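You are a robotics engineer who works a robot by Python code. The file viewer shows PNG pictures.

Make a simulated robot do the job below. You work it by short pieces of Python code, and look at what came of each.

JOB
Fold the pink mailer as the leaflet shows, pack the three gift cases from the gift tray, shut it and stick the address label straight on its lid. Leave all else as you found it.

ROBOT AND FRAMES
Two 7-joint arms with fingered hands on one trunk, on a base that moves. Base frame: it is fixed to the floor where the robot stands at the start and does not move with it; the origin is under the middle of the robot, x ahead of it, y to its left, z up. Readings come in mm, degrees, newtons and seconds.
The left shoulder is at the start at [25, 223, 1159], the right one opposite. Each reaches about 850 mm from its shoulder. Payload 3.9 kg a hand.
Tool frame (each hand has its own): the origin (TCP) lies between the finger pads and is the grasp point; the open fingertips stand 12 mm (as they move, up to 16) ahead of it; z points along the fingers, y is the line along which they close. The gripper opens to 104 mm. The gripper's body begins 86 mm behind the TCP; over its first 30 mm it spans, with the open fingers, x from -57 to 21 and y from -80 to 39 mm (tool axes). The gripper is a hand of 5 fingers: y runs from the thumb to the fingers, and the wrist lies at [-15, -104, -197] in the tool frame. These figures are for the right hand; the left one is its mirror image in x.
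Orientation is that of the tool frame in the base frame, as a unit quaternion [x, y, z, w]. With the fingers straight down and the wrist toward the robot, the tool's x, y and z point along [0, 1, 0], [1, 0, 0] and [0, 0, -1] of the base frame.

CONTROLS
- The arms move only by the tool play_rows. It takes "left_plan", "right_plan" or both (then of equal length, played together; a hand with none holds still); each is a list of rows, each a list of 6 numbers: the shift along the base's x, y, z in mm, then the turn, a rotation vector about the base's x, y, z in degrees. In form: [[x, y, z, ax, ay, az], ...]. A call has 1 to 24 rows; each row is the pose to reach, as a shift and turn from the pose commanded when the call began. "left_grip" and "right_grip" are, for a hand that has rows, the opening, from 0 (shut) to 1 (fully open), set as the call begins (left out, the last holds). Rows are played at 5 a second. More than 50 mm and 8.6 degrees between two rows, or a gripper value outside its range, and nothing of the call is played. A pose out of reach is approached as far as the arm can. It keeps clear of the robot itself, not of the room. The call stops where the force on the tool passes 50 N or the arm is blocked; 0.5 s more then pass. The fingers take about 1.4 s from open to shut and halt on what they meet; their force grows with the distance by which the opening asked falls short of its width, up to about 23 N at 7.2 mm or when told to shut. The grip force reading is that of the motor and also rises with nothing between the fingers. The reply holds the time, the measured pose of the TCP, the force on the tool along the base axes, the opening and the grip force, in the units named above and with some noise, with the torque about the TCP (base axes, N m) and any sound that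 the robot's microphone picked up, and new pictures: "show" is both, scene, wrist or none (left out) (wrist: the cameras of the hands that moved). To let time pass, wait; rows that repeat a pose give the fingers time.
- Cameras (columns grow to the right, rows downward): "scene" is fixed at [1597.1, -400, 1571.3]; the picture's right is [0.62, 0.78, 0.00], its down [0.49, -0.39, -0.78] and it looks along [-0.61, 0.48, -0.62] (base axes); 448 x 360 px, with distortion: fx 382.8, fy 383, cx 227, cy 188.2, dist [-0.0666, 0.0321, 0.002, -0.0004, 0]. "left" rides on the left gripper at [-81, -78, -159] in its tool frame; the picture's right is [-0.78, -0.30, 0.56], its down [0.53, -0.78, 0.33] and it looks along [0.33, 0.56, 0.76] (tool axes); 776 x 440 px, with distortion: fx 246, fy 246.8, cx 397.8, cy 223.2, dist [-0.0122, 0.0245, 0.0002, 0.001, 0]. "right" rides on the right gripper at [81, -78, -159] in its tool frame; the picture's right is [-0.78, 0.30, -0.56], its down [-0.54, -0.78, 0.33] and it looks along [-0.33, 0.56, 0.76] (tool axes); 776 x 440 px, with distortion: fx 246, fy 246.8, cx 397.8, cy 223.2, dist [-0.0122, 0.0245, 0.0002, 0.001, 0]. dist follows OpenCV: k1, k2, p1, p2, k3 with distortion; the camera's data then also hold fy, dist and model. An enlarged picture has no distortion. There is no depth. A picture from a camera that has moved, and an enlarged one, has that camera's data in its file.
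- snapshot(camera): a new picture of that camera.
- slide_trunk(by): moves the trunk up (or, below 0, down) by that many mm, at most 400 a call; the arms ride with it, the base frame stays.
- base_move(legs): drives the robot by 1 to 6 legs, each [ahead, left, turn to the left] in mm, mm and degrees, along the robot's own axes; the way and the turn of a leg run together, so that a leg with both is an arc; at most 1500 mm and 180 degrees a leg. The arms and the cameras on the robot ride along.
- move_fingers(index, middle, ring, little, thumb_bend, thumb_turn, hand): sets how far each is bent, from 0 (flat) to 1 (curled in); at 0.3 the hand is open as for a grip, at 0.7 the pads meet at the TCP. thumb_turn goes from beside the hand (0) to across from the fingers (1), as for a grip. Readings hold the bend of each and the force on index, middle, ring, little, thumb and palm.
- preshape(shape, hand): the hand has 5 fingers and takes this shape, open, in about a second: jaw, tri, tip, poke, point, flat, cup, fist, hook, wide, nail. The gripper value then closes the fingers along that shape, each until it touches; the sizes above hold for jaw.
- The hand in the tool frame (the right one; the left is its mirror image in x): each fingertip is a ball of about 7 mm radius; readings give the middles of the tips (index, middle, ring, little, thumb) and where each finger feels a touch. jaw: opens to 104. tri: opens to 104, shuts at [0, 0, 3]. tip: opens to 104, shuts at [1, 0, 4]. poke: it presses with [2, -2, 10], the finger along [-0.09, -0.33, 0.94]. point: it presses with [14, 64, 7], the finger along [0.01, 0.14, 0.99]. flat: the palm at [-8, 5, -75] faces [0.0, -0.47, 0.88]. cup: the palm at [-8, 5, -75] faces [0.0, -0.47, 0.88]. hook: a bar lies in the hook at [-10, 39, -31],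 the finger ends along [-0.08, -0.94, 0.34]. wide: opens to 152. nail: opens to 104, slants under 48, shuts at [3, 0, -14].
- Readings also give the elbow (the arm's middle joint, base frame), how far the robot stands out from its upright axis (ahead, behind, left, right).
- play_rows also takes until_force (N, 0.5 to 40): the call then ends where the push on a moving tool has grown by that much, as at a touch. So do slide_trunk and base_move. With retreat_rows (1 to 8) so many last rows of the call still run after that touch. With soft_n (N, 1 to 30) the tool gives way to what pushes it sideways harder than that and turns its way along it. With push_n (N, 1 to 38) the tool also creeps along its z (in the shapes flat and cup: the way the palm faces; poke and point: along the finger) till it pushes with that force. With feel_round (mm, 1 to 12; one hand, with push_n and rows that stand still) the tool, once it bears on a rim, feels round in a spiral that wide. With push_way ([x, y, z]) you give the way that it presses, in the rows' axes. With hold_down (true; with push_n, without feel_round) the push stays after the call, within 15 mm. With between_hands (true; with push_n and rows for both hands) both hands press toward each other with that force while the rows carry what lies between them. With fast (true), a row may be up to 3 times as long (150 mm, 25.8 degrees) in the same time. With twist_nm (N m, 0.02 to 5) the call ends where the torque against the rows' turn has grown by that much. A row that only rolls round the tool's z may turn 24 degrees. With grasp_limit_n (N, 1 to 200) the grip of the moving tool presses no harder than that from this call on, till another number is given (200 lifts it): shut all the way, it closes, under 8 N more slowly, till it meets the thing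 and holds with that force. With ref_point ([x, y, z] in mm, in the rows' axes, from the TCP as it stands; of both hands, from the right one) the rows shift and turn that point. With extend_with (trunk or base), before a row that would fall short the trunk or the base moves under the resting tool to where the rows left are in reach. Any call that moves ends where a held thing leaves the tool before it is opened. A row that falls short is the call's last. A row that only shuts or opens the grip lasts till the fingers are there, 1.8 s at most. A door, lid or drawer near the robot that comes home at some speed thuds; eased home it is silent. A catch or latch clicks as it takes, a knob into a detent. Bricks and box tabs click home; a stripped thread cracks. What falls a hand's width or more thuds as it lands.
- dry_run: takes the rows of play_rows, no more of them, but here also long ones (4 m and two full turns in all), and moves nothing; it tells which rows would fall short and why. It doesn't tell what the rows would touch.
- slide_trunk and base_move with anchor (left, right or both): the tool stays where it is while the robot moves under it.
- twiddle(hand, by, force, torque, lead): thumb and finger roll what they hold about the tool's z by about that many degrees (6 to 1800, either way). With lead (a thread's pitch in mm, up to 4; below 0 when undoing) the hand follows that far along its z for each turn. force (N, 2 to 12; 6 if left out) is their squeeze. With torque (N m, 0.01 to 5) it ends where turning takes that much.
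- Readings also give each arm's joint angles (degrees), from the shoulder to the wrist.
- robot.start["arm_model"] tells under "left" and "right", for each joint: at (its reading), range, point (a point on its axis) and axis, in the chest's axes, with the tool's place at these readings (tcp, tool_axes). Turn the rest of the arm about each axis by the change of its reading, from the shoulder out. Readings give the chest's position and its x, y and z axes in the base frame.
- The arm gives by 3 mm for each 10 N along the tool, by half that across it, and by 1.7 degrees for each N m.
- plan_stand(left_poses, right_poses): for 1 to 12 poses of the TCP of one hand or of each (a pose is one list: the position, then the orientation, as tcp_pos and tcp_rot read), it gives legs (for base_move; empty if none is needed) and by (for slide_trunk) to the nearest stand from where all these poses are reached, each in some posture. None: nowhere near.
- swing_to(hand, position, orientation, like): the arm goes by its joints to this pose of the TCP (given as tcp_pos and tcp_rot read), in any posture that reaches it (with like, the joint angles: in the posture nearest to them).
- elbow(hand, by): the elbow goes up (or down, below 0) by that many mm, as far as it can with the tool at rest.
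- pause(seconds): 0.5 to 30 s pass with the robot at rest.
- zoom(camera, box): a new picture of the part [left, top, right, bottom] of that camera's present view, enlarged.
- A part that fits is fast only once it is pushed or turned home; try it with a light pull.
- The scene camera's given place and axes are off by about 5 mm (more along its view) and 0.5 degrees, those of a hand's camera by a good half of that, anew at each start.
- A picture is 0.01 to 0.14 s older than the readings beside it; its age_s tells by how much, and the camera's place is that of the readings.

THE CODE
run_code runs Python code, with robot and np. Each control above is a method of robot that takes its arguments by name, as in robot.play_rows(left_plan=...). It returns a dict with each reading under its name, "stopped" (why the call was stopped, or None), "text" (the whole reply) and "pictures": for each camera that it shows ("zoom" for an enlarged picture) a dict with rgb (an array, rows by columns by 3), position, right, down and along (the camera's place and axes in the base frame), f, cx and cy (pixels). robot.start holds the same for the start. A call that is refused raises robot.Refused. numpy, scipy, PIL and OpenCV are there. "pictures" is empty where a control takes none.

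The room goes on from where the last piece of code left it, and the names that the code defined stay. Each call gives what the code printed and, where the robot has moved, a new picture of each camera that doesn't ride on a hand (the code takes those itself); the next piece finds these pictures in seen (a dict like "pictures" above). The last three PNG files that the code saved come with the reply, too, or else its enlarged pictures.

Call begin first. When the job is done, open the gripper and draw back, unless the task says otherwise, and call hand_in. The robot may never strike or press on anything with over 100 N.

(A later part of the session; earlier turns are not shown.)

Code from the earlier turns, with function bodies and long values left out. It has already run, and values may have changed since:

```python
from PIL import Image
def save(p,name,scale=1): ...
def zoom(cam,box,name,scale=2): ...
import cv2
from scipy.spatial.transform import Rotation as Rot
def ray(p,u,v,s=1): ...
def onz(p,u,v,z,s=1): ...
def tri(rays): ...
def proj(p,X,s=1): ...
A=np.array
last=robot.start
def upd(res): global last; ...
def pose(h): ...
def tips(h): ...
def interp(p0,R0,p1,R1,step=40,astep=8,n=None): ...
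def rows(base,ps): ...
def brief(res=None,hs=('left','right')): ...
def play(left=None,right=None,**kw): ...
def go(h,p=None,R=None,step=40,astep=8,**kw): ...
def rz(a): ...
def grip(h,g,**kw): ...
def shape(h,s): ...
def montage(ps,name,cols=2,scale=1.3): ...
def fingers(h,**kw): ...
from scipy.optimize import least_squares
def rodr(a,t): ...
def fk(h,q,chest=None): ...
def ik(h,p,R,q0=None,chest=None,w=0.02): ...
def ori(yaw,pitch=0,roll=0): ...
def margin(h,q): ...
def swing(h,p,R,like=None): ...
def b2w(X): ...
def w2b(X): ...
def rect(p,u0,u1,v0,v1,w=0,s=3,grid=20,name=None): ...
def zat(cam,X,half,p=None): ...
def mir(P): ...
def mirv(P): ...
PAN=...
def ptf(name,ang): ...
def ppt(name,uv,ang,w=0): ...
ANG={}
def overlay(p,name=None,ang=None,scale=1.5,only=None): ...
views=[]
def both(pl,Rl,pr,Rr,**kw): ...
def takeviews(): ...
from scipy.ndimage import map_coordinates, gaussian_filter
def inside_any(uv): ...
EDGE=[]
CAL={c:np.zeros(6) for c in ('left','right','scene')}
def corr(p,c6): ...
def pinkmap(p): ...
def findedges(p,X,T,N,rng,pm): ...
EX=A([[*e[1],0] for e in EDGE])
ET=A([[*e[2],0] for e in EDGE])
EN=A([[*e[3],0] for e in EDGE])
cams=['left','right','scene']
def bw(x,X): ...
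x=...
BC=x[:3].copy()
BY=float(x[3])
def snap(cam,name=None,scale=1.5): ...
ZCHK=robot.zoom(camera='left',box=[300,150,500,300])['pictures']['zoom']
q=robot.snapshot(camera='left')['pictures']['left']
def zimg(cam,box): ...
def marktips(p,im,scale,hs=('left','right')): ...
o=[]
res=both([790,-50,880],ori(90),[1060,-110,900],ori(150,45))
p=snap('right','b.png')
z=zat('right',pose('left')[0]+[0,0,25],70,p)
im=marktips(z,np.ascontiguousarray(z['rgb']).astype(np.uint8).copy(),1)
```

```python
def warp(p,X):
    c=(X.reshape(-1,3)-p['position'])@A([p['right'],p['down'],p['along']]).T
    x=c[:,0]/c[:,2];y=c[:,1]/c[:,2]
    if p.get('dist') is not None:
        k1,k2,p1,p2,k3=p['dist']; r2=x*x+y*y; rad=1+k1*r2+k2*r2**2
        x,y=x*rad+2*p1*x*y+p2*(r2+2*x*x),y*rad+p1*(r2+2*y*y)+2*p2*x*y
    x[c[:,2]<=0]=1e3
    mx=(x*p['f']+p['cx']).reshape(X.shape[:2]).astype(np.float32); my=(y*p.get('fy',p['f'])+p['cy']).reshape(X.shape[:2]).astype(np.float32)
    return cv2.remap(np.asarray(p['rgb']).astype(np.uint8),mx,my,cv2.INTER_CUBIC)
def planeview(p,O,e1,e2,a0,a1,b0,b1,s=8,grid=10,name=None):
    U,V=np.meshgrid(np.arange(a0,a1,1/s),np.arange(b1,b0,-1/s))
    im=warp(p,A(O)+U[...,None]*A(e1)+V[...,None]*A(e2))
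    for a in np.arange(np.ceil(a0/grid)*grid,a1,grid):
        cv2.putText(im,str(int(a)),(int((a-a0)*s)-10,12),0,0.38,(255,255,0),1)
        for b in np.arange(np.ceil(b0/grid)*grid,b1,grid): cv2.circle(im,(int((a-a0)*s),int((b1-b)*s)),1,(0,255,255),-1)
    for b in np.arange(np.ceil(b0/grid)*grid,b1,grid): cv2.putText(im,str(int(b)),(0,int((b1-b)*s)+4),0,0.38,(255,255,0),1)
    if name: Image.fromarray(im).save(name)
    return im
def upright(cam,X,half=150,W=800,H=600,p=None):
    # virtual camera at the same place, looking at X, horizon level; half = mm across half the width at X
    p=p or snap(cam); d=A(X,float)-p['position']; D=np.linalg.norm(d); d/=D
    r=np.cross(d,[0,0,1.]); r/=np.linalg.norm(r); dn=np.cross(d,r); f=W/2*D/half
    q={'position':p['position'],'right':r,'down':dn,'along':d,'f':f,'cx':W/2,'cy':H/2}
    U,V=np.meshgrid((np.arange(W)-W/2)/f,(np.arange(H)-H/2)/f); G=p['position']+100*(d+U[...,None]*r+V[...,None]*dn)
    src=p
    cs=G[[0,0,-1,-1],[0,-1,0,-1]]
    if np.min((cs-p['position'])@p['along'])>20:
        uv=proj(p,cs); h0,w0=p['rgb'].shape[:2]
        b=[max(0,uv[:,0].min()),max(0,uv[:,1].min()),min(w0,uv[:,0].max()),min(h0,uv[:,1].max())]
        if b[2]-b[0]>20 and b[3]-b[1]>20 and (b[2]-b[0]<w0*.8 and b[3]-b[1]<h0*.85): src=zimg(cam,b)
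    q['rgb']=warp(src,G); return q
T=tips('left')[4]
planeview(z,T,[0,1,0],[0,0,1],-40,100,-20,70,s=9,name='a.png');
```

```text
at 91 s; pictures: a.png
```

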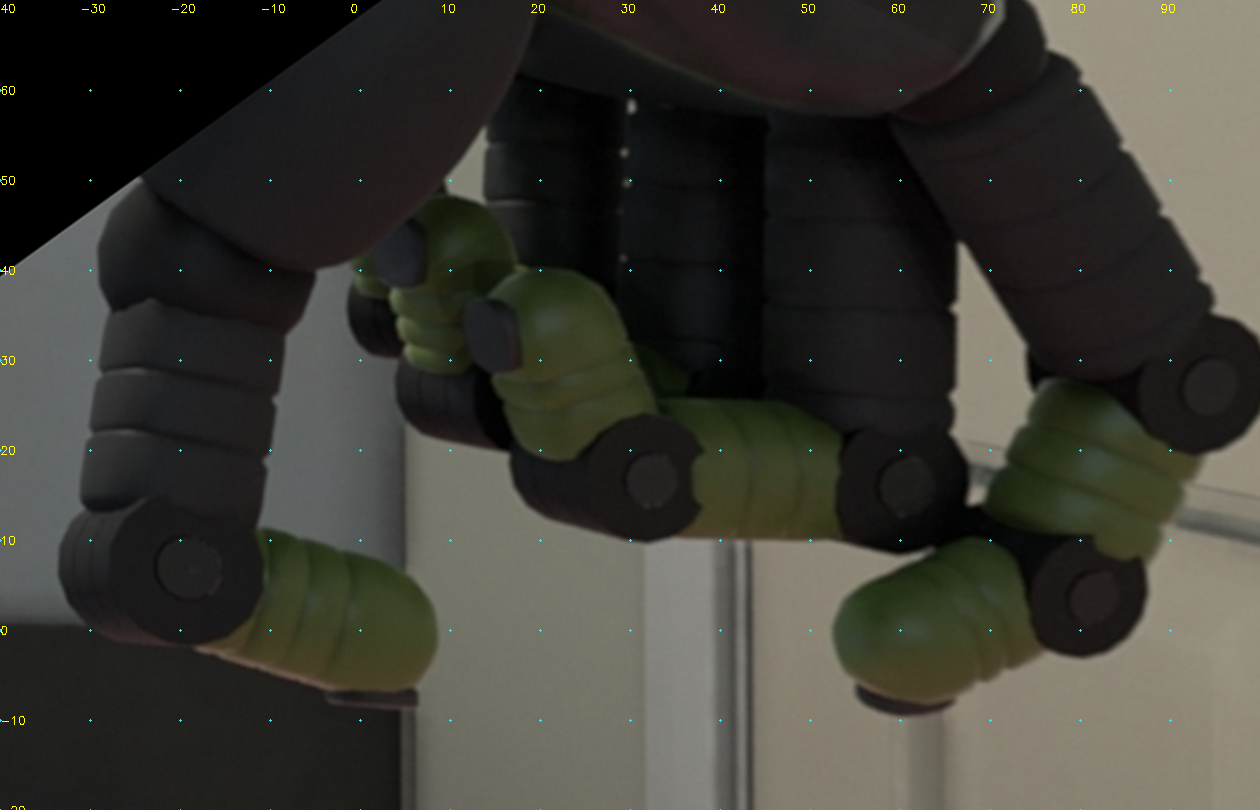

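```python
MCP=A([[7,30,-80],[-11,29,-80],[-28,26,-82],[-44,20,-86]],float)
LEN=A([[46,25,19],[49,27,19],[46,25,19],[37,20,18]],float)
def chain(m,t,L,sgn=1,c=0.8):
    d=t-m; D=np.hypot(d[1],d[2])
    def pts(q):
        a=np.cumsum([0,q,c*q]); return np.cumsum(L[:,None]*np.c_[np.cos(a),np.sin(a)],0)
    qs=np.linspace(0,1.9,60); q=qs[np.argmin([abs(np.linalg.norm(pts(q)[-1])-D) for q in qs])]
    P=pts(q*sgn); th=np.arctan2(d[2],d[1])-np.arctan2(P[-1,1],P[-1,0])
    P=P@A([[np.cos(th),np.sin(th)],[-np.sin(th),np.cos(th)]])
    return [m]+[A([m[0]+d[0]*f,m[1]+a,m[2]+b]) for f,(a,b) in zip((.5,.8),P[:2])]+[t]
def handmodel(h,tp=None):
    tp=A(last[h+'_fingertips'] if tp is None else tp,float).copy()
    if h=='left': tp[:,0]*=-1
    S=[];N=[]
    def cap(a,b,r,n,r2=None):
        a=A(a,float);b=A(b,float);k=max(2,int(np.linalg.norm(b-a)/(r*.8))+1)
        for t in np.linspace(0,1,k): S.append([*(a+(b-a)*t),r+((r2 or r)-r)*t]);N.append(n)
    for i,n in enumerate(('index','middle','ring','little')):
        c=chain(MCP[i],tp[i],LEN[i]); cap(c[0],c[1],9,n+'P');cap(c[1],c[2],8,n+'M');cap(c[2],c[3],7.5,n,7)
        cap(MCP[i]+[0,-3,-3],[MCP[i][0]*.6-6,-45,-120],14,'palm',20)
    c=chain(A([0,-40,-92.]),tp[4],A([36,35,24.]),sgn=-1,c=2.5)
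    cap(c[0],c[1],20,'thenar',13);cap(c[1],c[2],11,'thumbM',10);cap(c[2],c[3],9.5,'thumb',8)
    cap([-15,-62,-141],[-15,-104,-197],38,'wrist',52); cap([84,-84,-168],[30,-80,-165],26,'cam',15)
    S=A(S)
    if h=='left': S[:,0]*=-1
    return S,N
def hworld(hm,p,R): return np.c_[p+R.apply(hm[0][:,:3]),hm[0][:,3]]
def polydist(P,Q):
    P=A(P,float);a=P;b=np.roll(P,-1,0);e=b-a
    t=np.clip(((Q[:,None]-a)*e).sum(2)/(e*e).sum(1),0,1); d=np.linalg.norm(Q[:,None]-a-t[...,None]*e,axis=2).min(1)
    x,y=Q[:,0:1],Q[:,1:2]
    ins=(((a[:,1]>y)!=(b[:,1]>y))&(x<e[:,0]*(y-a[:,1])/(e[:,1]+1e-9)+a[:,0])).sum(1)%2==1
    return np.where(ins,0,d)
TZ=793.0
def clear(h,hm,p,R,ang=None,other=None,thr=6):
    ang=ANG if ang is None else ang
    Sw=hworld(hm,p,R); X=w2b(Sw[:,:3]); out={}
    for k in PAN:
        Rk,t=ptf(k,ang); Q=(X-t)@Rk; d=np.hypot(polydist(PAN[k][3],Q[:,:2]),Q[:,2]+1)-1-Sw[:,3]
        for i in np.where(d<thr)[0]: out[(hm[1][i],k)]=min(out.get((hm[1][i],k),99),round(d[i]))
    d=Sw[:,2]-Sw[:,3]-TZ; on=(Sw[:,1]>-137.6-(Sw[:,0]-544)*0.112-5)&(Sw[:,0]>540)
    for i in np.where((d<thr)&on)[0]: out[(hm[1][i],'table')]=min(out.get((hm[1][i],'table'),99),round(d[i]))
    if other is not None:
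        So=hworld(*other); D=np.linalg.norm(Sw[:,None,:3]-So[None,:,:3],axis=2)-Sw[:,3:4]-So[:,3]
        i,j=np.unravel_index(D.argmin(),D.shape)
        if D[i,j]<25: out[(hm[1][i],'OTHER '+other[0][1][j])]=round(D[i,j])
    return ' '.join('%s/%s:%d'%(a,b,v) for (a,b),v in out.items())
def drawhand(p,im,h,scale=1):
    Sw=hworld(handmodel(h),*pose(h))
    for s in Sw:
        d=(s[:3]-p['position'])@p['along']
        if d>20:
            u,v=proj(p,s[:3],scale)[0]
            if abs(u)<1e4 and abs(v)<1e4: cv2.circle(im,(int(u),int(v)),int(s[3]*p['f']*scale/d),(255,255,0),1,cv2.LINE_AA)
    return im
a=upright('right',pose('left')[0]+[0,-30,100],200); b=upright('scene',pose('left')[0]+[0,-30,100],200)
montage([{'rgb':drawhand(a,a['rgb'].copy(),'left')},{'rgb':drawhand(b,b['rgb'].copy(),'left')}],'a.png',2,1)
```

```text
at 91 s; pictures: a.png
```

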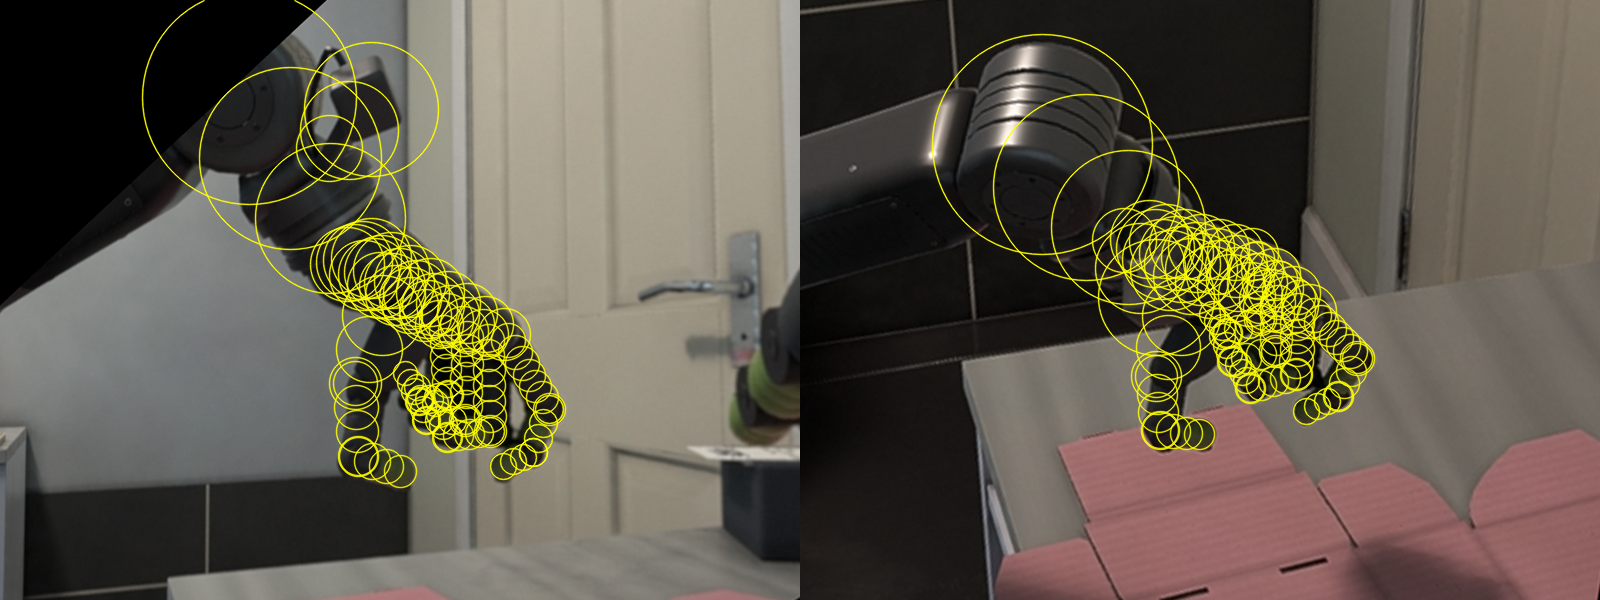

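```python
def O(yaw,pitch=0,roll=0): return ori(yaw+BY,pitch,roll)
def at(tip_tool,Xw,R): return A(Xw,float)-R.apply(A(tip_tool,float))
res=both([740,-200,900],O(80),b2w([38,8,60]),O(180),right_grip=0.85); print(res['stopped'])
p0=pose('right')[0]
res=go('right',b2w([38,8,20]),O(180))
res=go('right',b2w([38,8,2]),O(180),step=3,until_force=3); brief(res); print(w2b(tips('right')))
res=upd(robot.play_rows(right_plan=[[0]*6]*8,push_n=12,hold_down=True)); print(res['text']); print(w2b(tips('right')))
```

```text
None
t=96 stopped=stopped in row 7 (right hand): the force on the tool changed by as much as was asked; the commanded pose now lies on the row's line, as far along as the tool got
 left p=[739.4, -200.1, 899.0] F=[0.0, -0.2, 0.5] open=44.7 ff=[0.0, 0.0, 0.0, 0.0, 0.0, 0.0]
 right p=[944.2, -54.8, 804.1] F=[-0.4, 0.6, 1.5] open=86.8 ff=[0.1, 2.1, 0.1, 0.0, 0.0, 0.0]
[[-14.4   1.5   6. ]
 [-12.4  19.6   5. ]
 [-13.   35.7   9.1]
 [-12.6  51.6  25. ]
 [ 91.    7.8   5.3]]
time_s: 98.1
left_tcp_pos: [739.1, -201.2, 899.9]
left_tcp_rot: [0.097, 0.995, 0.002, -0.003]
left_contact_force: [-0.9, -0.4, 0.1]
left_mean force: [0.13, 0.01, 0.28]
left_moment: [0.01, -0.03, 0.02]
left_opening: 44.7
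left_finger_force: 0.0
left_shape: nail
left_bend: [0.61, 0.93, 0.95, 0.96, 0.4, 1.0]
left_finger forces: [0.1, 0.0, 0.0, 0.0, 0.1, 0.0]
left_fingertips: [[-1.3, 30.3, -13.9], [8.7, -5.1, -47.3], [25.4, -7.1, -54.7], [36.2, -8.5, -62.0], [-0.5, -30.2, -14.9]]
left_joint angles: [7.4, 26.9, -27.7, 134.1, 9.9, -92.5, 32.3]
left_elbow: [507.7, -475.1, 946.4]
right_tcp_pos: [941.4, -54.2, 804.2]
right_tcp_rot: [-0.7, 0.714, 0.009, -0.001]
right_contact_force: [0.4, -1.5, 11.5]
right_mean force: [1.24, -1.12, 10.52]
right_still pressing with: 12
right_moment: [0.07, 0.34, 0.05]
right_opening: 92.3
right_finger_force: 9.6
right_shape: jaw
right_bend: [0.36, 0.37, 0.36, 0.35, 0.32, 0.98]
right_finger forces: [0.1, 9.5, 0.0, 0.0, 2.2, 0.0]
right_fingertips: [[6.2, 50.1, 3.8], [-10.7, 50.1, 3.8], [-27.7, 52.2, 0.0], [-42.8, 53.0, -17.6], [-0.4, -51.7, 4.5]]
right_touch: [-, [-7.4, 51.8, 12.4], -, -, [-0.4, -51.9, 10.3]]
right_joint angles: [54.7, 15.8, -63.9, 54.0, 89.9, -64.2, -71.1]
right_elbow: [1182.2, -309.4, 1060.8]
right joints allow a turn about the tool's z of: [180.0, -30.0]
trunk travel left (down, up): [-352.0, 39.0]
robot x, y, heading: [864.8, -569.2, 86.0]
stands out: [584.0, 333.0, 437.0, 374.0]
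chest position: [864.7, -595.0, 1237.0]
chest axes: [[0.0672, 0.9977, -0.0059], [-0.9977, 0.0672, -0.0001], [0.0003, 0.0059, 1.0]]
[[-13.8   2.2   6. ]
 [-13.8  19.1   6.2]
 [-15.9  36.1  10.2]
 [-16.5  51.   28. ]
 [ 88.    9.    3.9]]
at 98 s; pictures: scene
```

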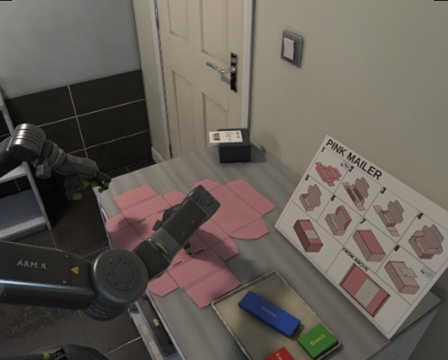

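```python
BC[2]=793.6; TZ=791.6
shape('left','jaw'); fingers('left',index=0.95,middle=0.95,ring=0.95,little=0.95); upd(robot.pause(seconds=1.5))
print(last['left_fingertips'])
hmL=handmodel('left'); hmR=handmodel('right'); TH=A(last['left_fingertips'][4])
def fw(th,r,u=-70,n=-10.5): return b2w(ppt('front',(u,-66.6-r),{'front':th},n))
plan=[]
for th in range(0,131,10):
    R=O(80,np.interp(th,[0,60,130],[55,45,25])); X=fw(th,np.interp(th,[0,40,130],[61,54,52]),n=np.interp(th,[0,40],[-15,-10.5])); p=at(TH,X,R); plan.append((p,R))
    print(th,w2b(X),clear('left',hmL,p,R,{'front':th},(hmR,*pose('right'))))
def dry(h,ps):
    ps=ps if len(ps)<=24 else [ps[i] for i in np.linspace(0,len(ps)-1,24).astype(int)]
    t=robot.dry_run(**{h+'_plan':rows(pose(h),ps)})['text']; print(t.split('\n')[0])
pre=(plan[0][0]+[0,-35,-3],plan[0][1]); pre0=(pre[0]+[0,-10,70],pre[1])
dry('left',[pre0,pre]+plan)
```

```text
[[-3.4, -12.9, -14.2], [9.5, -16.3, -41.2], [24.8, -21.4, -35.7], [34.5, -7.4, -17.2], [1.0, -59.9, 1.6]]
0 [ -70.  -127.6  -15. ] thumbM/front:-1 thumb/front:-6
10 [ -70.  -127.2   -3.4] thumbM/front:0 thumb/front:-5
20 [ -70.  -124.7    7.6] thumbM/front:0 thumb/front:-5
30 [ -70.  -120.2   17.7] thumbM/front:-1 thumb/front:-5
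40 [ -70.  -114.1   26.4] thumbM/front:-1 thumb/front:-4
50 [ -70.  -108.4   34.1] thumbM/front:1 thumb/front:-2
60 [ -70.  -101.6   40.6] thumbM/front:4 thumb/front:0
70 [-70.  -93.8  45.9] thumbM/front:6 thumb/front:1
80 [-70.  -85.2  49.7] thumb/front:1
90 [-70.  -76.1  51.9] thumb/front:1
100 [-70.  -66.8  52.5] thumb/front:1
110 [-70.  -57.6  51.5] thumb/front:1
120 [-70.  -48.7  49. ] thumb/front:1
130 [-70.  -40.5  44.9] thumb/front:0
every row is in reach
at 102 s; pictures: scene
```

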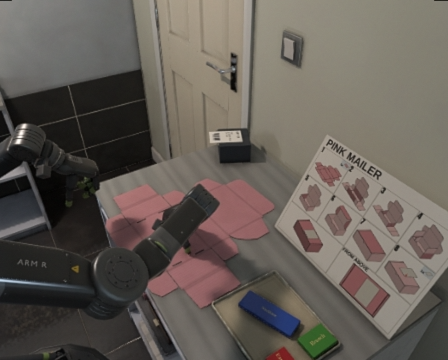

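```python
def path(h,wps,step=30,astep=7):
    out=[];a=pose(h)
    for b in wps: out+=interp(*a,*b,step=step,astep=astep); a=b
    return out
def run(h,wps,step=30,astep=7,**kw): return play(**{h:path(h,wps,step,astep)},**kw)
def st(h,res=None):
    s=(res or {}).get('stopped')
    snd=[v for k,v in (res or {}).items() if 'sound' in k or 'hear' in k]
    print(h[0],'tcp',w2b(pose(h)[0]),'F',last[h+'_contact_force'],'ff',last[h+'_finger forces'],s or '',snd or '')
def look(X=(0,0,30),half=200,cams=('left','right','scene'),name='a.png',ov=False,ang=None,W=780,H=560):
    o=[];global V; V={}
    for c in cams:
        q=upright(c,b2w(X),half,W,H); V[c]=q
        o.append({'rgb':overlay(q,ang=ang,scale=1) if ov else q['rgb']})
    montage(o,name,2 if len(o)>1 else 1,1)
st('left',run('left',[pre0,pre])); st('left',run('left',[plan[0]],step=8))
for i in range(1,7):
    res=run('left',[plan[i]]*1,step=6); st('left',res)
look((0,-70,20),170)
```

```text
l tcp [ -60.9 -130.2   32.5] F [0.3, -0.4, -0.3] ff [0.0, 0.0, 0.0, 0.0, 0.0, 0.0]  
l tcp [-64.  -96.5  33.8] F [0.7, -3.1, -1.0] ff [0.0, 0.1, 0.0, 0.1, 2.8, 0.0]  
l tcp [-62.4 -92.2  43.9] F [-0.1, -3.4, -1.9] ff [0.0, 0.0, 0.1, 0.0, 4.1, 0.0]  
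l tcp [-63.5 -89.7  55.7] F [0.5, -2.3, -3.2] ff [0.0, 0.0, 0.0, 0.0, 3.8, 0.1]  
l tcp [-62.6 -84.4  65.1] F [-1.3, -2.6, -3.3] ff [0.0, 0.0, 0.0, 0.1, 4.1, 0.1]  
l tcp [-61.9 -77.   72. ] F [-1.4, -3.9, -2.4] ff [0.0, 0.0, 0.0, 0.1, 4.6, 0.0]  
l tcp [-63.  -69.7  80.1] F [-1.4, -3.3, -2.0] ff [0.0, 0.0, 0.0, 0.0, 4.3, 0.0]  
l tcp [-61.1 -61.5  84.4] F [-1.6, -5.2, -0.1] ff [0.0, 0.1, 0.1, 0.0, 4.2, 0.0]
at 113 s; pictures: scene, a.png
```

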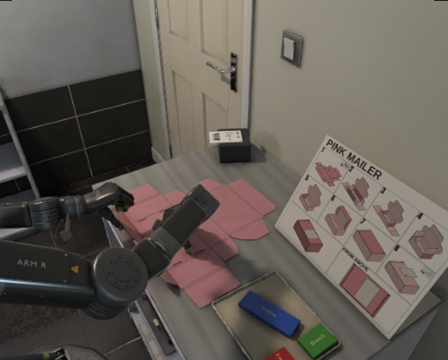

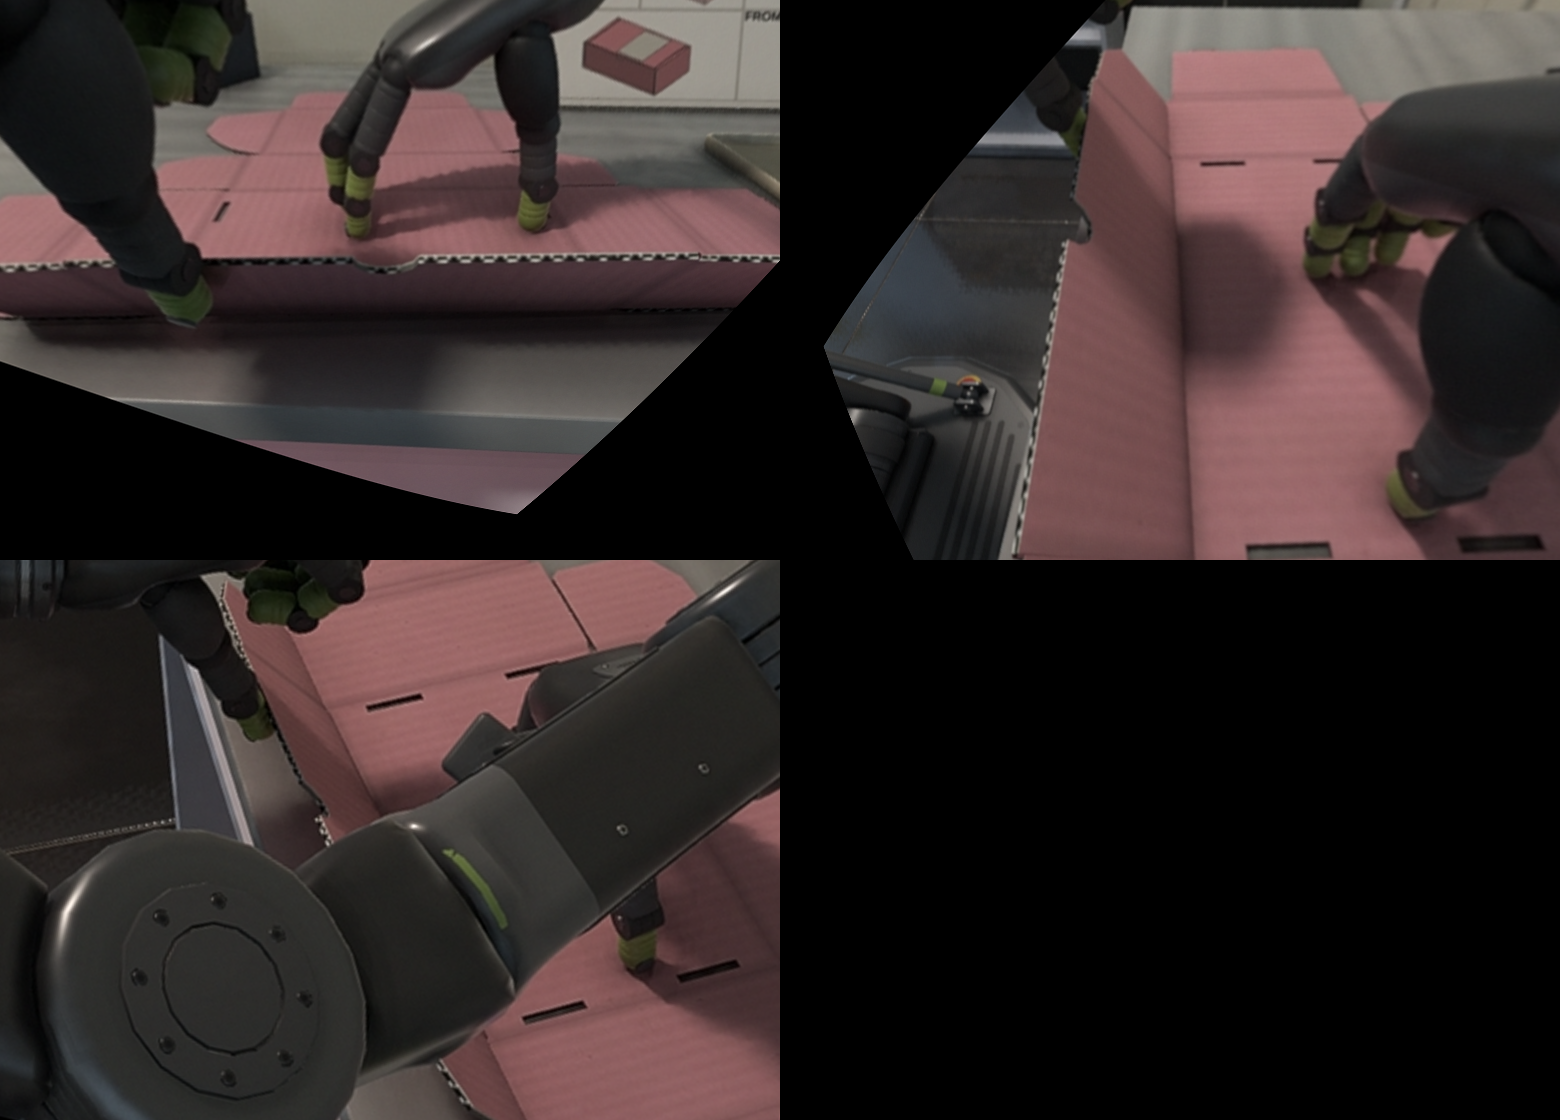

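```python
for i in range(7,11):
    res=run('left',[plan[i]]*1,step=6); st('left',res)
a=upright('right',b2w([-20,-60,25]),150)
res=run('left',[plan[8],plan[6],plan[4]],step=6); st('left',res)
upd(robot.pause(seconds=2))
b=upright('right',b2w([-20,-60,25]),150)
montage([{'rgb':overlay(a,ang={'front':100},scale=1)},{'rgb':overlay(b,ang={'front':70},scale=1)}],'a.png',2,1)
```

```text
l tcp [-59.  -48.7  88.1] F [-2.3, -3.8, -0.1] ff [0.0, 0.0, 0.1, 0.1, 3.9, 0.0]  
l tcp [-62.4 -41.8  87.9] F [-0.5, -3.9, -0.1] ff [0.1, 0.1, 0.0, 0.1, 3.5, 0.1]  
l tcp [-61.9 -30.2  89.3] F [-0.2, -3.2, 0.7] ff [0.0, 0.1, 0.1, 0.0, 3.7, 0.1]  
l tcp [-59.  -18.   88.4] F [-0.6, -3.6, 0.6] ff [0.0, 0.0, 0.0, 0.0, 3.9, 0.1]  
l tcp [-63.6 -74.6  69.4] F [0.1, -0.9, 0.0] ff [0.1, 0.0, 0.0, 0.1, 0.0, 0.0]
at 121 s; pictures: scene, a.png
```

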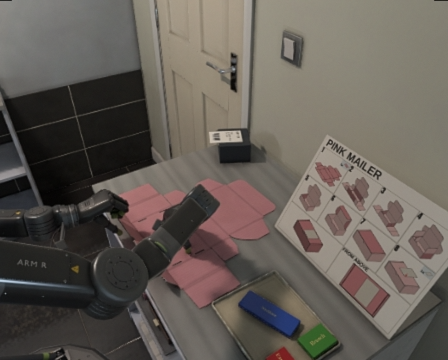

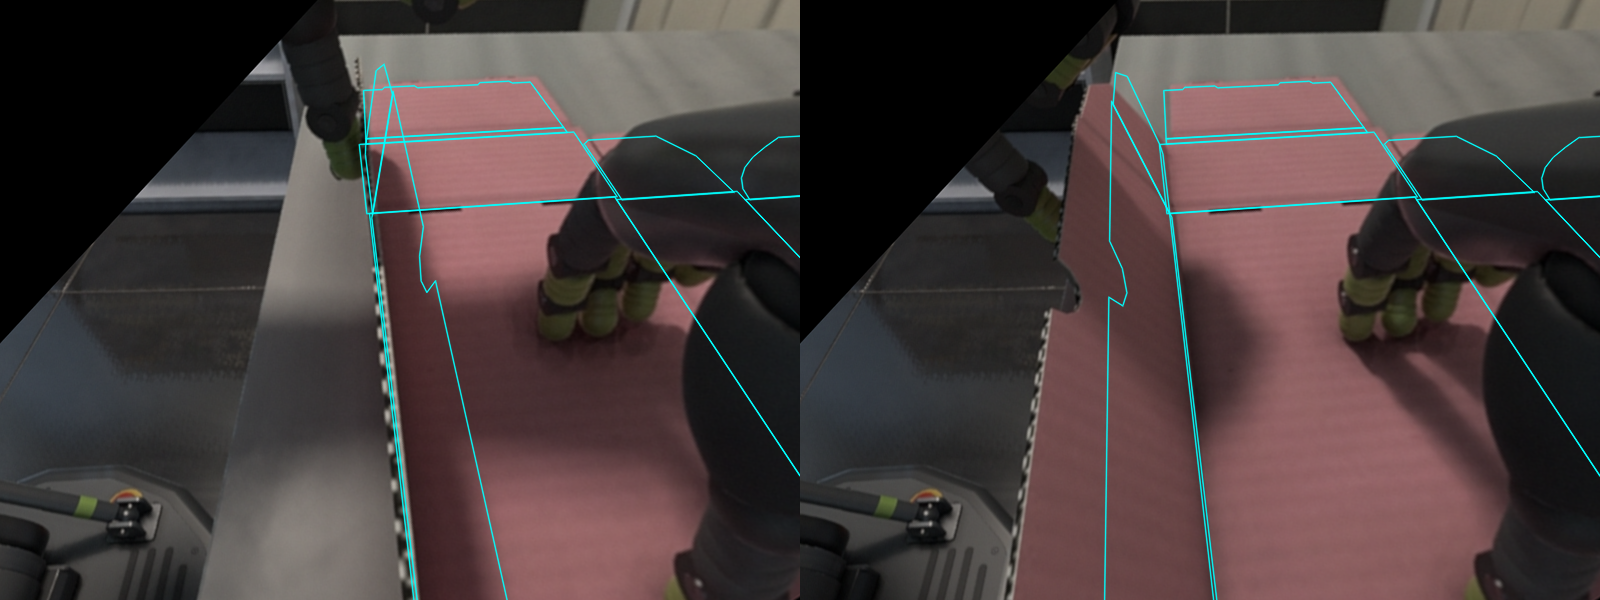

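```python
def fitang(p,hinge,panel,uv0,uv1,px,ang=None,rng=(-30,185),w=-1):
    # angle of hinge so that the segment uv0-uv1 of panel passes through pixel px
    ang=dict(ANG if ang is None else ang); o,d=ray(p,*px); best=[]
    for th in np.arange(*rng,0.5):
        ang[hinge]=th; S=b2w(ppt(panel,np.linspace(uv0,uv1,120),ang,w)); best.append((np.linalg.norm(np.cross(S-o,d),axis=1).min(),th))
    return [(round(e,1),t) for i,(e,t) in enumerate(best) if e<4 and e<=best[max(i-1,0)][0] and e<=best[min(i+1,len(best)-1)][0]]
print(fitang(a,'front','front',(105,-134.7),(-105,-134.7),(392,450)),fitang(b,'front','front',(105,-134.7),(-105,-134.7),(1028-800,450)))
def fwp(th):
    R=O(80,np.interp(th,[0,60,130],[55,45,25])); return at(TH,fw(th,np.interp(th,[0,40,130],[61,54,52])),R),R
print(clear('left',hmL,*fwp(140),{'front':128},(hmR,*pose('right'))))
res=run('left',[fwp(t) for t in range(50,141,10)],step=5); st('left',res); print(last['left_fingertips'][4],last['left_touch'])
a=upright('right',b2w([-20,-60,25]),150)
res=run('left',[fwp(t) for t in range(130,69,-10)],step=6); st('left',res)
upd(robot.pause(seconds=2))
b=upright('right',b2w([-20,-60,25]),150)
montage([{'rgb':overlay(a,ang={'front':128},scale=1)},{'rgb':overlay(b,ang={'front':90},scale=1)}],'a.png',2,1)
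```

```text
[(np.float64(0.6), np.float64(86.5))] [(np.float64(0.5), np.float64(-19.0)), (np.float64(0.2), np.float64(51.5))]
thumb/front:-7
l tcp [-58.8  18.3  69.8] F [0.2, -2.4, 5.2] ff [0.0, 0.1, 0.1, 0.1, 5.0, 0.0]  
[-0.8, -63.8, -0.1] [None, None, None, None, [-0.1, -61.2, 4.8]]
l tcp [-63.1 -50.3  84.6] F [-0.2, -0.2, -0.2] ff [0.0, 0.0, 0.1, 0.0, 0.0, 0.1]
at 132 s; pictures: scene, a.png
```

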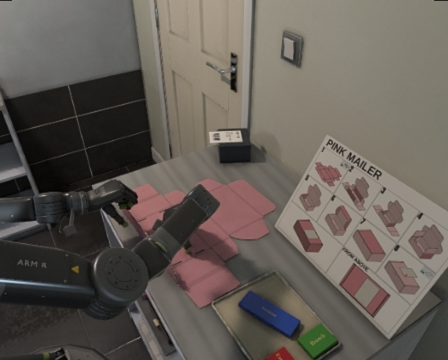

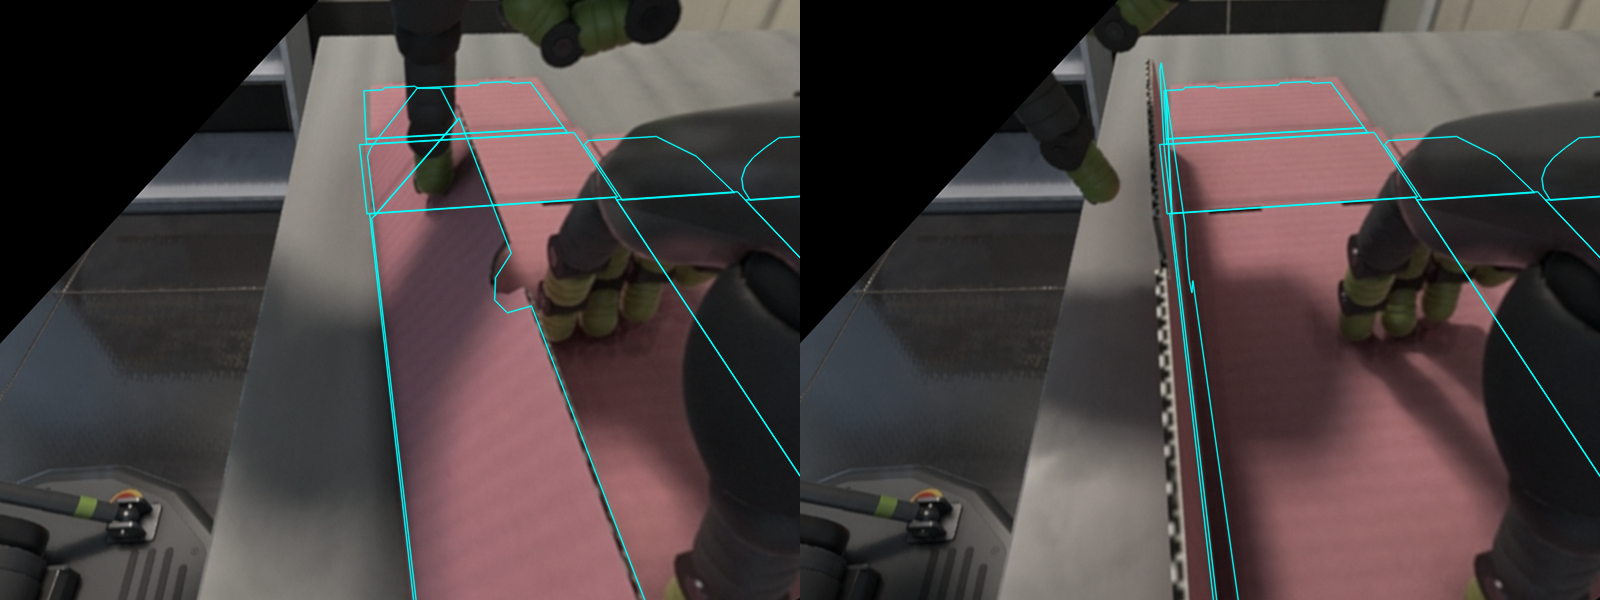

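```python
print(fitang(b,'front','front',(105,-134.7),(-105,-134.7),(1170-800,450)))
res=run('left',[fwp(t) for t in list(range(80,141,10))+[146]],step=5); st('left',res)
a=upright('right',b2w([-20,-60,25]),150)
res=run('left',[fwp(t) for t in range(130,69,-10)],step=6); st('left',res)
upd(robot.pause(seconds=1))
b=upright('right',b2w([-20,-60,25]),150)
upd(robot.pause(seconds=30))
c=upright('right',b2w([-20,-60,25]),150)
montage([{'rgb':overlay(a,ang={'front':133},scale=1)},{'rgb':overlay(b,ang={'front':88},scale=1)},{'rgb':overlay(c,ang={'front':88},scale=1)}],'a.png',2,1)
```

```text
[(np.float64(0.4), np.float64(82.5))]
l tcp [-59.6  23.7  66.5] F [0.8, -2.4, 3.9] ff [0.0, 0.0, 0.0, 0.0, 5.2, 0.0]  
l tcp [-62.1 -50.8  84.7] F [-0.4, 0.7, 0.2] ff [0.0, 0.1, 0.0, 0.0, 0.0, 0.1]
at 171 s; pictures: scene, a.png
```

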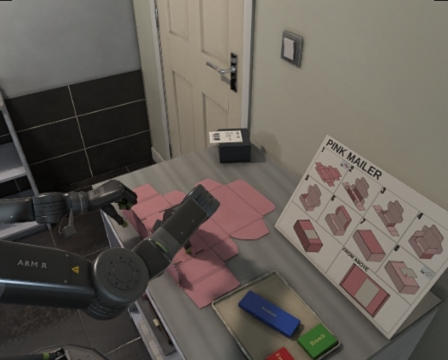

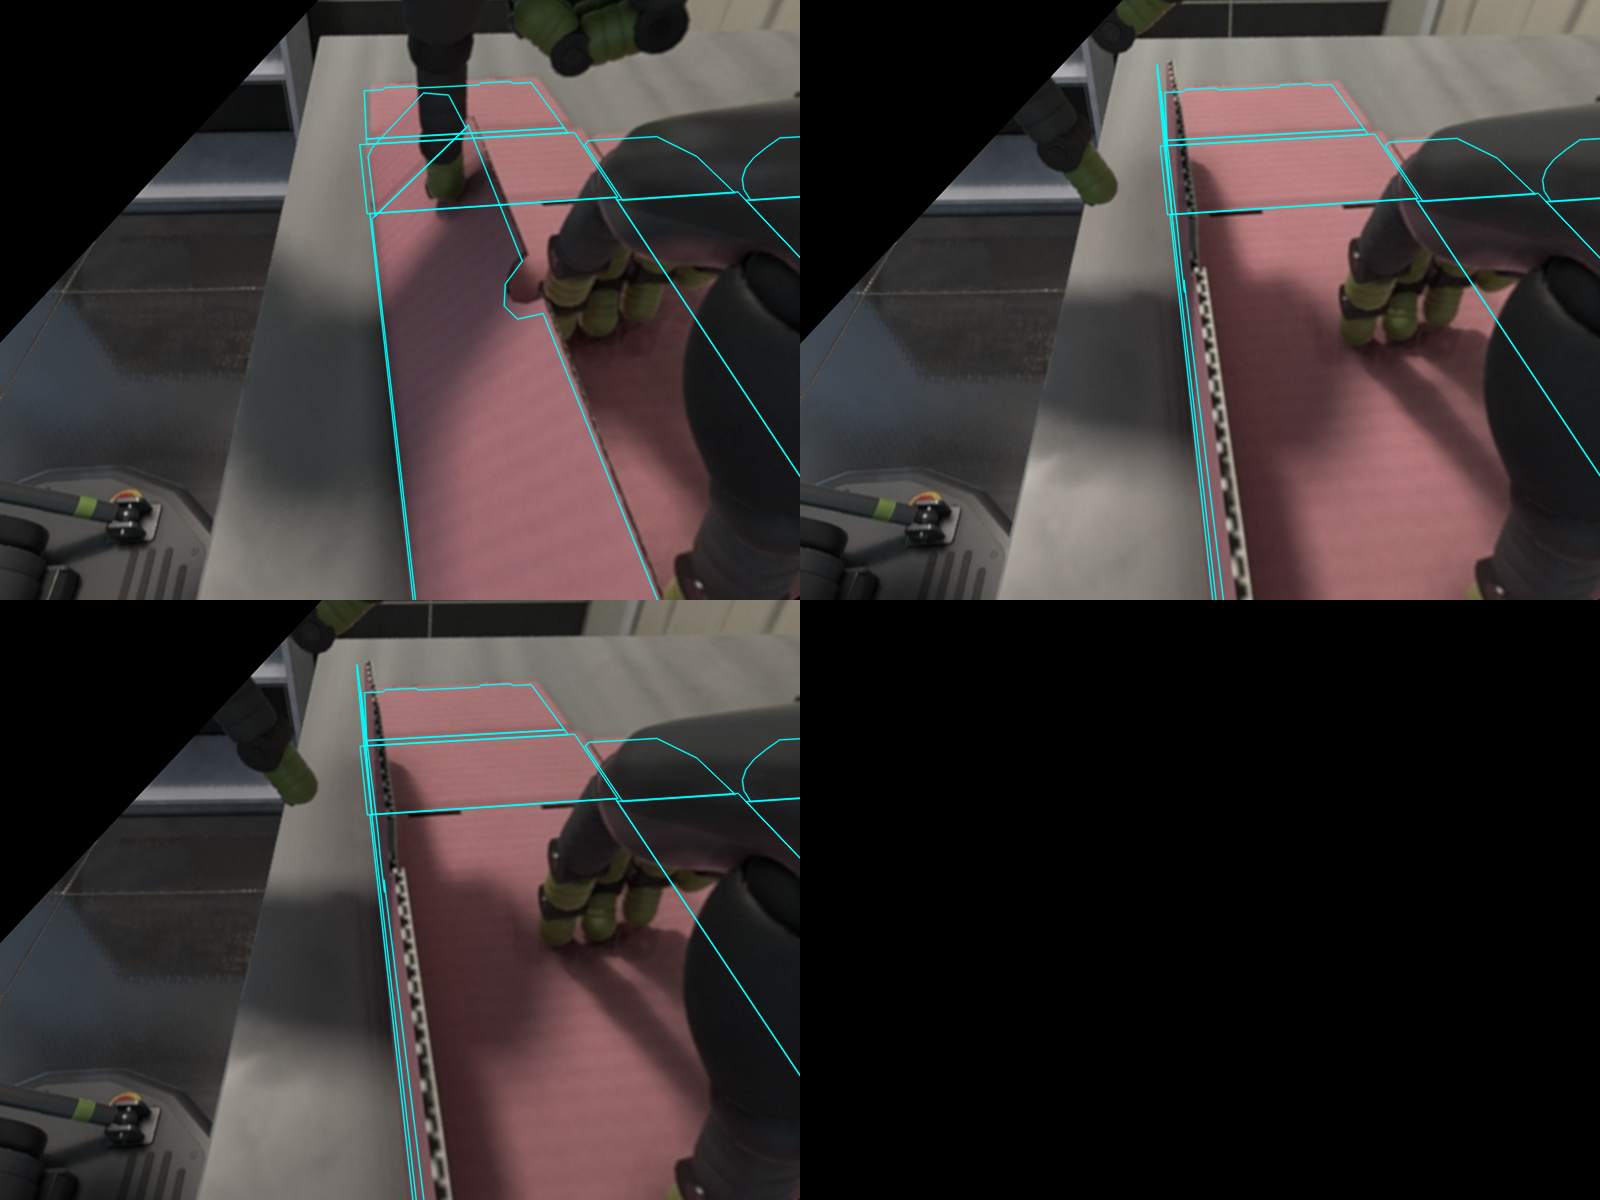

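```python
ANG['front']=91
res=run('left',[(b2w([-150,-110,150]),O(70,20)),(b2w([-300,-60,180]),O(40,0))]); st('left',res)
p,R=pose('right')
ps_=interp(p,R,p+[-70,-15,0],R,step=5)
res=play(right=ps_,push_n=10); st('right',res)
res=go('right',pose('right')[0]+[0,0,30],step=10); res=run('right',[(pose('right')[0]+[20,0,100],R),(b2w([170,-40,180]),O(150))]); st('right',res)
pl=snap('left','a.png'); pr=snap('right','b.png')
```

```text
l tcp [-300.8  -59.7  180.3] F [-0.6, 0.4, 0.1] ff [0.0, 0.1, 0.0, 0.0, 0.0, 0.0]  
r tcp [-32.   -5.5  10.7] F [3.7, 1.9, 10.9] ff [0.1, 10.3, 0.0, 0.1, 0.4, 0.1]  
r tcp [170.3 -41.9 181.2] F [-0.3, 0.2, 0.3] ff [0.1, 0.1, 0.0, 0.0, 0.1, 0.1]
at 182 s; pictures: scene, a.png, b.png
```

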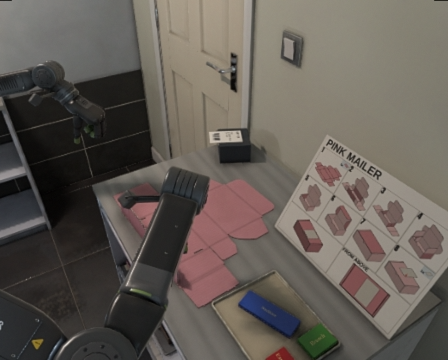

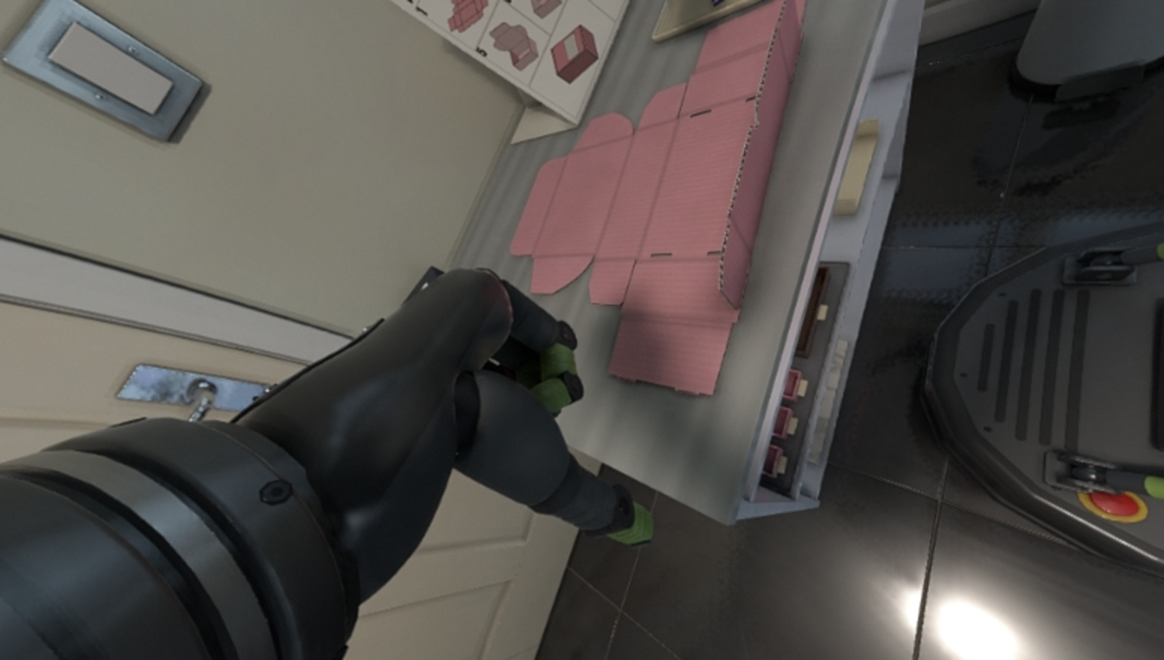

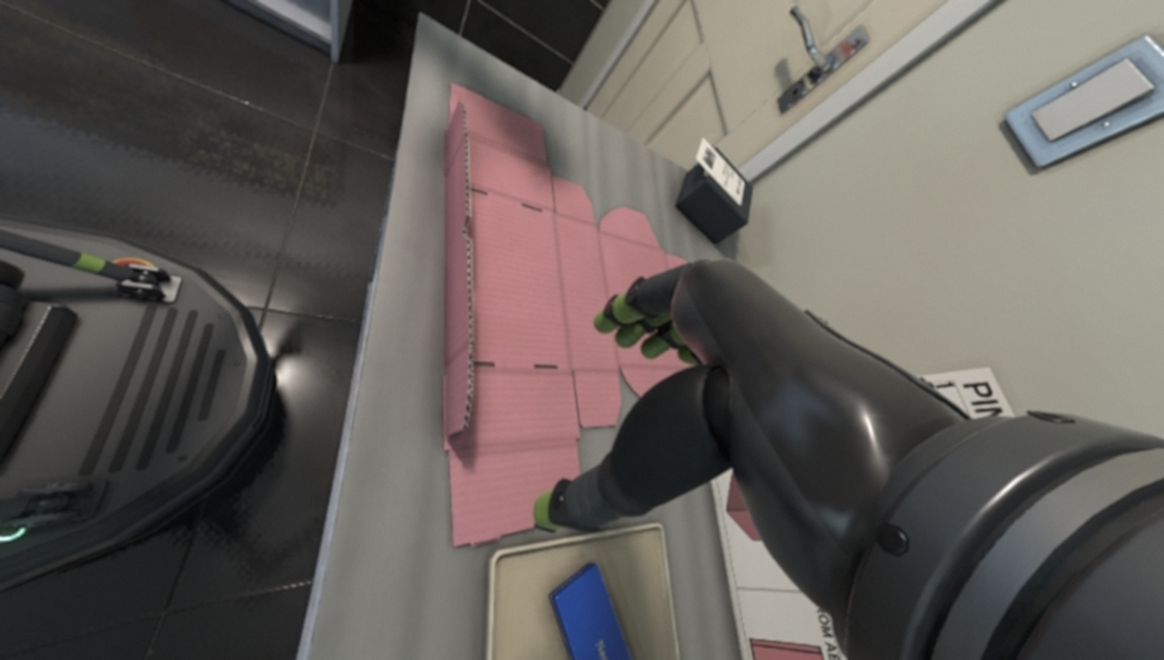

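```python
def fitbox(pics,panels=None,hinges=(),rngs=(14,7,4,3),pose_free=True,verbose=True):
    global BC,BY
    E=[e for e in EDGE if panels is None or e[0] in panels]
    names=A([e[0] for e in E]);uv=A([e[1] for e in E]);tt=A([e[2] for e in E]);nn=A([e[3] for e in E])
    def geo(x,q):
        ang=dict(ANG); ang.update(zip(hinges,x[3:])); X=np.zeros((len(E),3))
        for k in set(names): X[names==k]=ppt(k,q[names==k],ang,0.5 if ang.get(k,0)==0 else 0)
        return A([x[0],x[1],BC[2]])+rz(x[2]).apply(X*1.002)
    x0=np.r_[BC[:2],BY,[ANG.get(k,0) for k in hinges]]; x=x0.copy(); pms=[pinkmap(p) for p in pics]
    for rng in rngs:
        X=geo(x,uv);T=geo(x,uv+tt)-X;N=geo(x,uv+nn)-X
        obs=[findedges(p,X,T,N,rng,pm) for p,pm in zip(pics,pms)]
        def f(x):
            X=geo(x,uv)
            r=[((proj(p,X[o[:,0].astype(int)])-o[:,1:3])*o[:,3:5]).sum(1)+0.3 for p,o in zip(pics,obs) if len(o)]
            return np.r_[np.concatenate(r),(x-x0)[:3]*(0.01 if pose_free else 100),(x-x0)[3:]*0.02]
        s=least_squares(f,x,loss='cauchy',f_scale=max(0.7,rng/4)); x=s.x
    BC=A([x[0],x[1],BC[2]]);BY=float(x[2]);ANG.update(zip(hinges,map(float,x[3:])))
    if verbose: print('fit',[len(o) for o in obs],'res',round(np.median(abs(s.fun)),2),BC,round(BY,2),{k:round(ANG[k],1) for k in hinges})
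FLAT=[k for k in PAN if k not in('front','eFL','eFR')]
fitbox([pl,pr],FLAT)
shape('right','wide'); upd(robot.pause(seconds=1)); print(last['right_fingertips'])
res=run('right',[(b2w([0,10,60]),O(180))]); res=go('right',b2w([0,10,-15]),O(180),step=4,until_force=3); st('right',res)
res=upd(robot.play_rows(right_plan=[[0]*6]*6,push_n=8)); st('right',res); print(last['right_touch'],last['right_fingertips'])
p,R=pose('right'); res=play(right=interp(p,R,p+[-65,-15,0],R,step=5),push_n=8); st('right',res)
pl=snap('left','a.png')
```

```text
fit [130, 94] res 0.23 [900.2 -60.2 793.6] -2.1 {}
[[5.6, 82.8, -15.3], [-10.7, 83.4, -13.1], [-28.7, 83.6, -17.5], [-45.7, 77.7, -37.8], [0.3, -83.7, -14.4]]
r tcp [-0.4 11.2 -7.8] F [1.2, 0.0, 0.7] ff [0.0, 0.7, 0.0, 0.0, 0.0, 0.0] stopped in row 19 (right hand): the force on the tool changed by as much as was asked; the commanded pose now lies on the row's line, as far along as the tool got 
r tcp [-1.8 11.  -8.5] F [2.0, 0.8, 9.2] ff [0.0, 6.8, 0.1, 0.0, 2.6, 0.0]  
[None, [-7.5, 88.0, -7.2], None, None, [0.1, -83.9, -9.0]] [[5.6, 82.8, -15.3], [-10.8, 83.3, -14.2], [-28.7, 83.6, -17.5], [-45.7, 77.7, -37.8], [-0.1, -84.1, -15.9]]
r tcp [-64.1  -6.3  -8.7] F [3.1, 0.6, 8.7] ff [0.2, 10.3, 0.1, 0.0, 3.2, 0.0]
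at 195 s; pictures: scene, a.png
```

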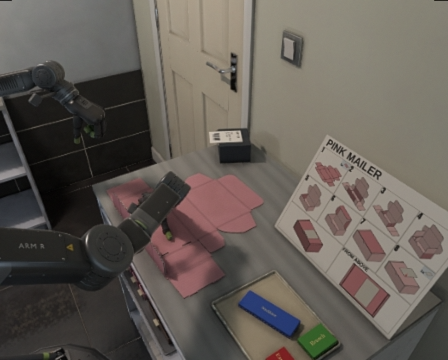

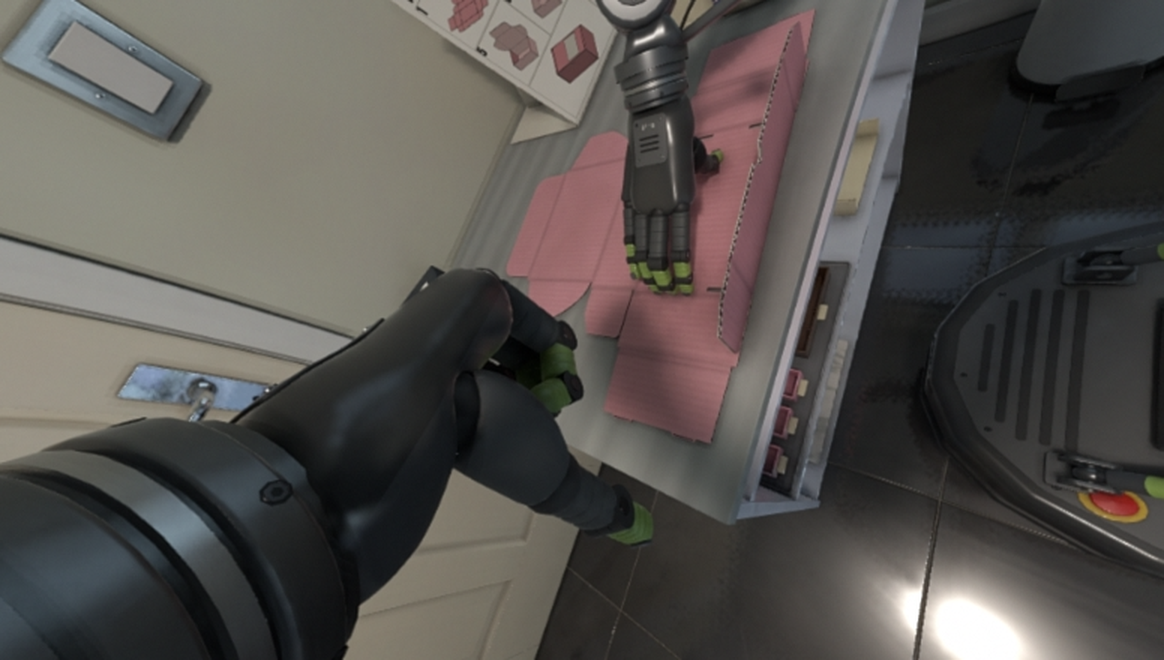

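```python
res=go('right',pose('right')[0]+[0,0,30],step=10); res=run('right',[(pose('right')[0]+[20,0,100],R),(b2w([150,-70,250]),O(155))]); st('right',res)
res=go('left',b2w([-290,-70,250]),O(30))
res=upd(robot.base_move(legs=[[50,50,0]])); print(res['stopped'],last['robot x, y, heading'])
res=upd(robot.slide_trunk(by=-70)); print(res['stopped'],last['chest position'])
pl=snap('left'); pr=snap('right'); BC[:2]+=[-50,-12]
fitbox([pl,pr],FLAT,rngs=(25,14,7,4,3))
montage([{'rgb':overlay(pl,scale=1)},{'rgb':overlay(pr,scale=1)}],'a.png',1,1.5)
```

```text
r tcp [150.7 -70.5 251.7] F [-0.5, -0.3, -0.7] ff [0.0, 0.1, 0.0, 0.1, 0.0, 0.0]  
None [820.2, -514.7, 85.8]
None [817.2, -530.9, 1169.8]
fit [131, 88] res 0.54 [855.2 -70.6 793.6] -2.74 {}
at 203 s; pictures: scene, a.png
```

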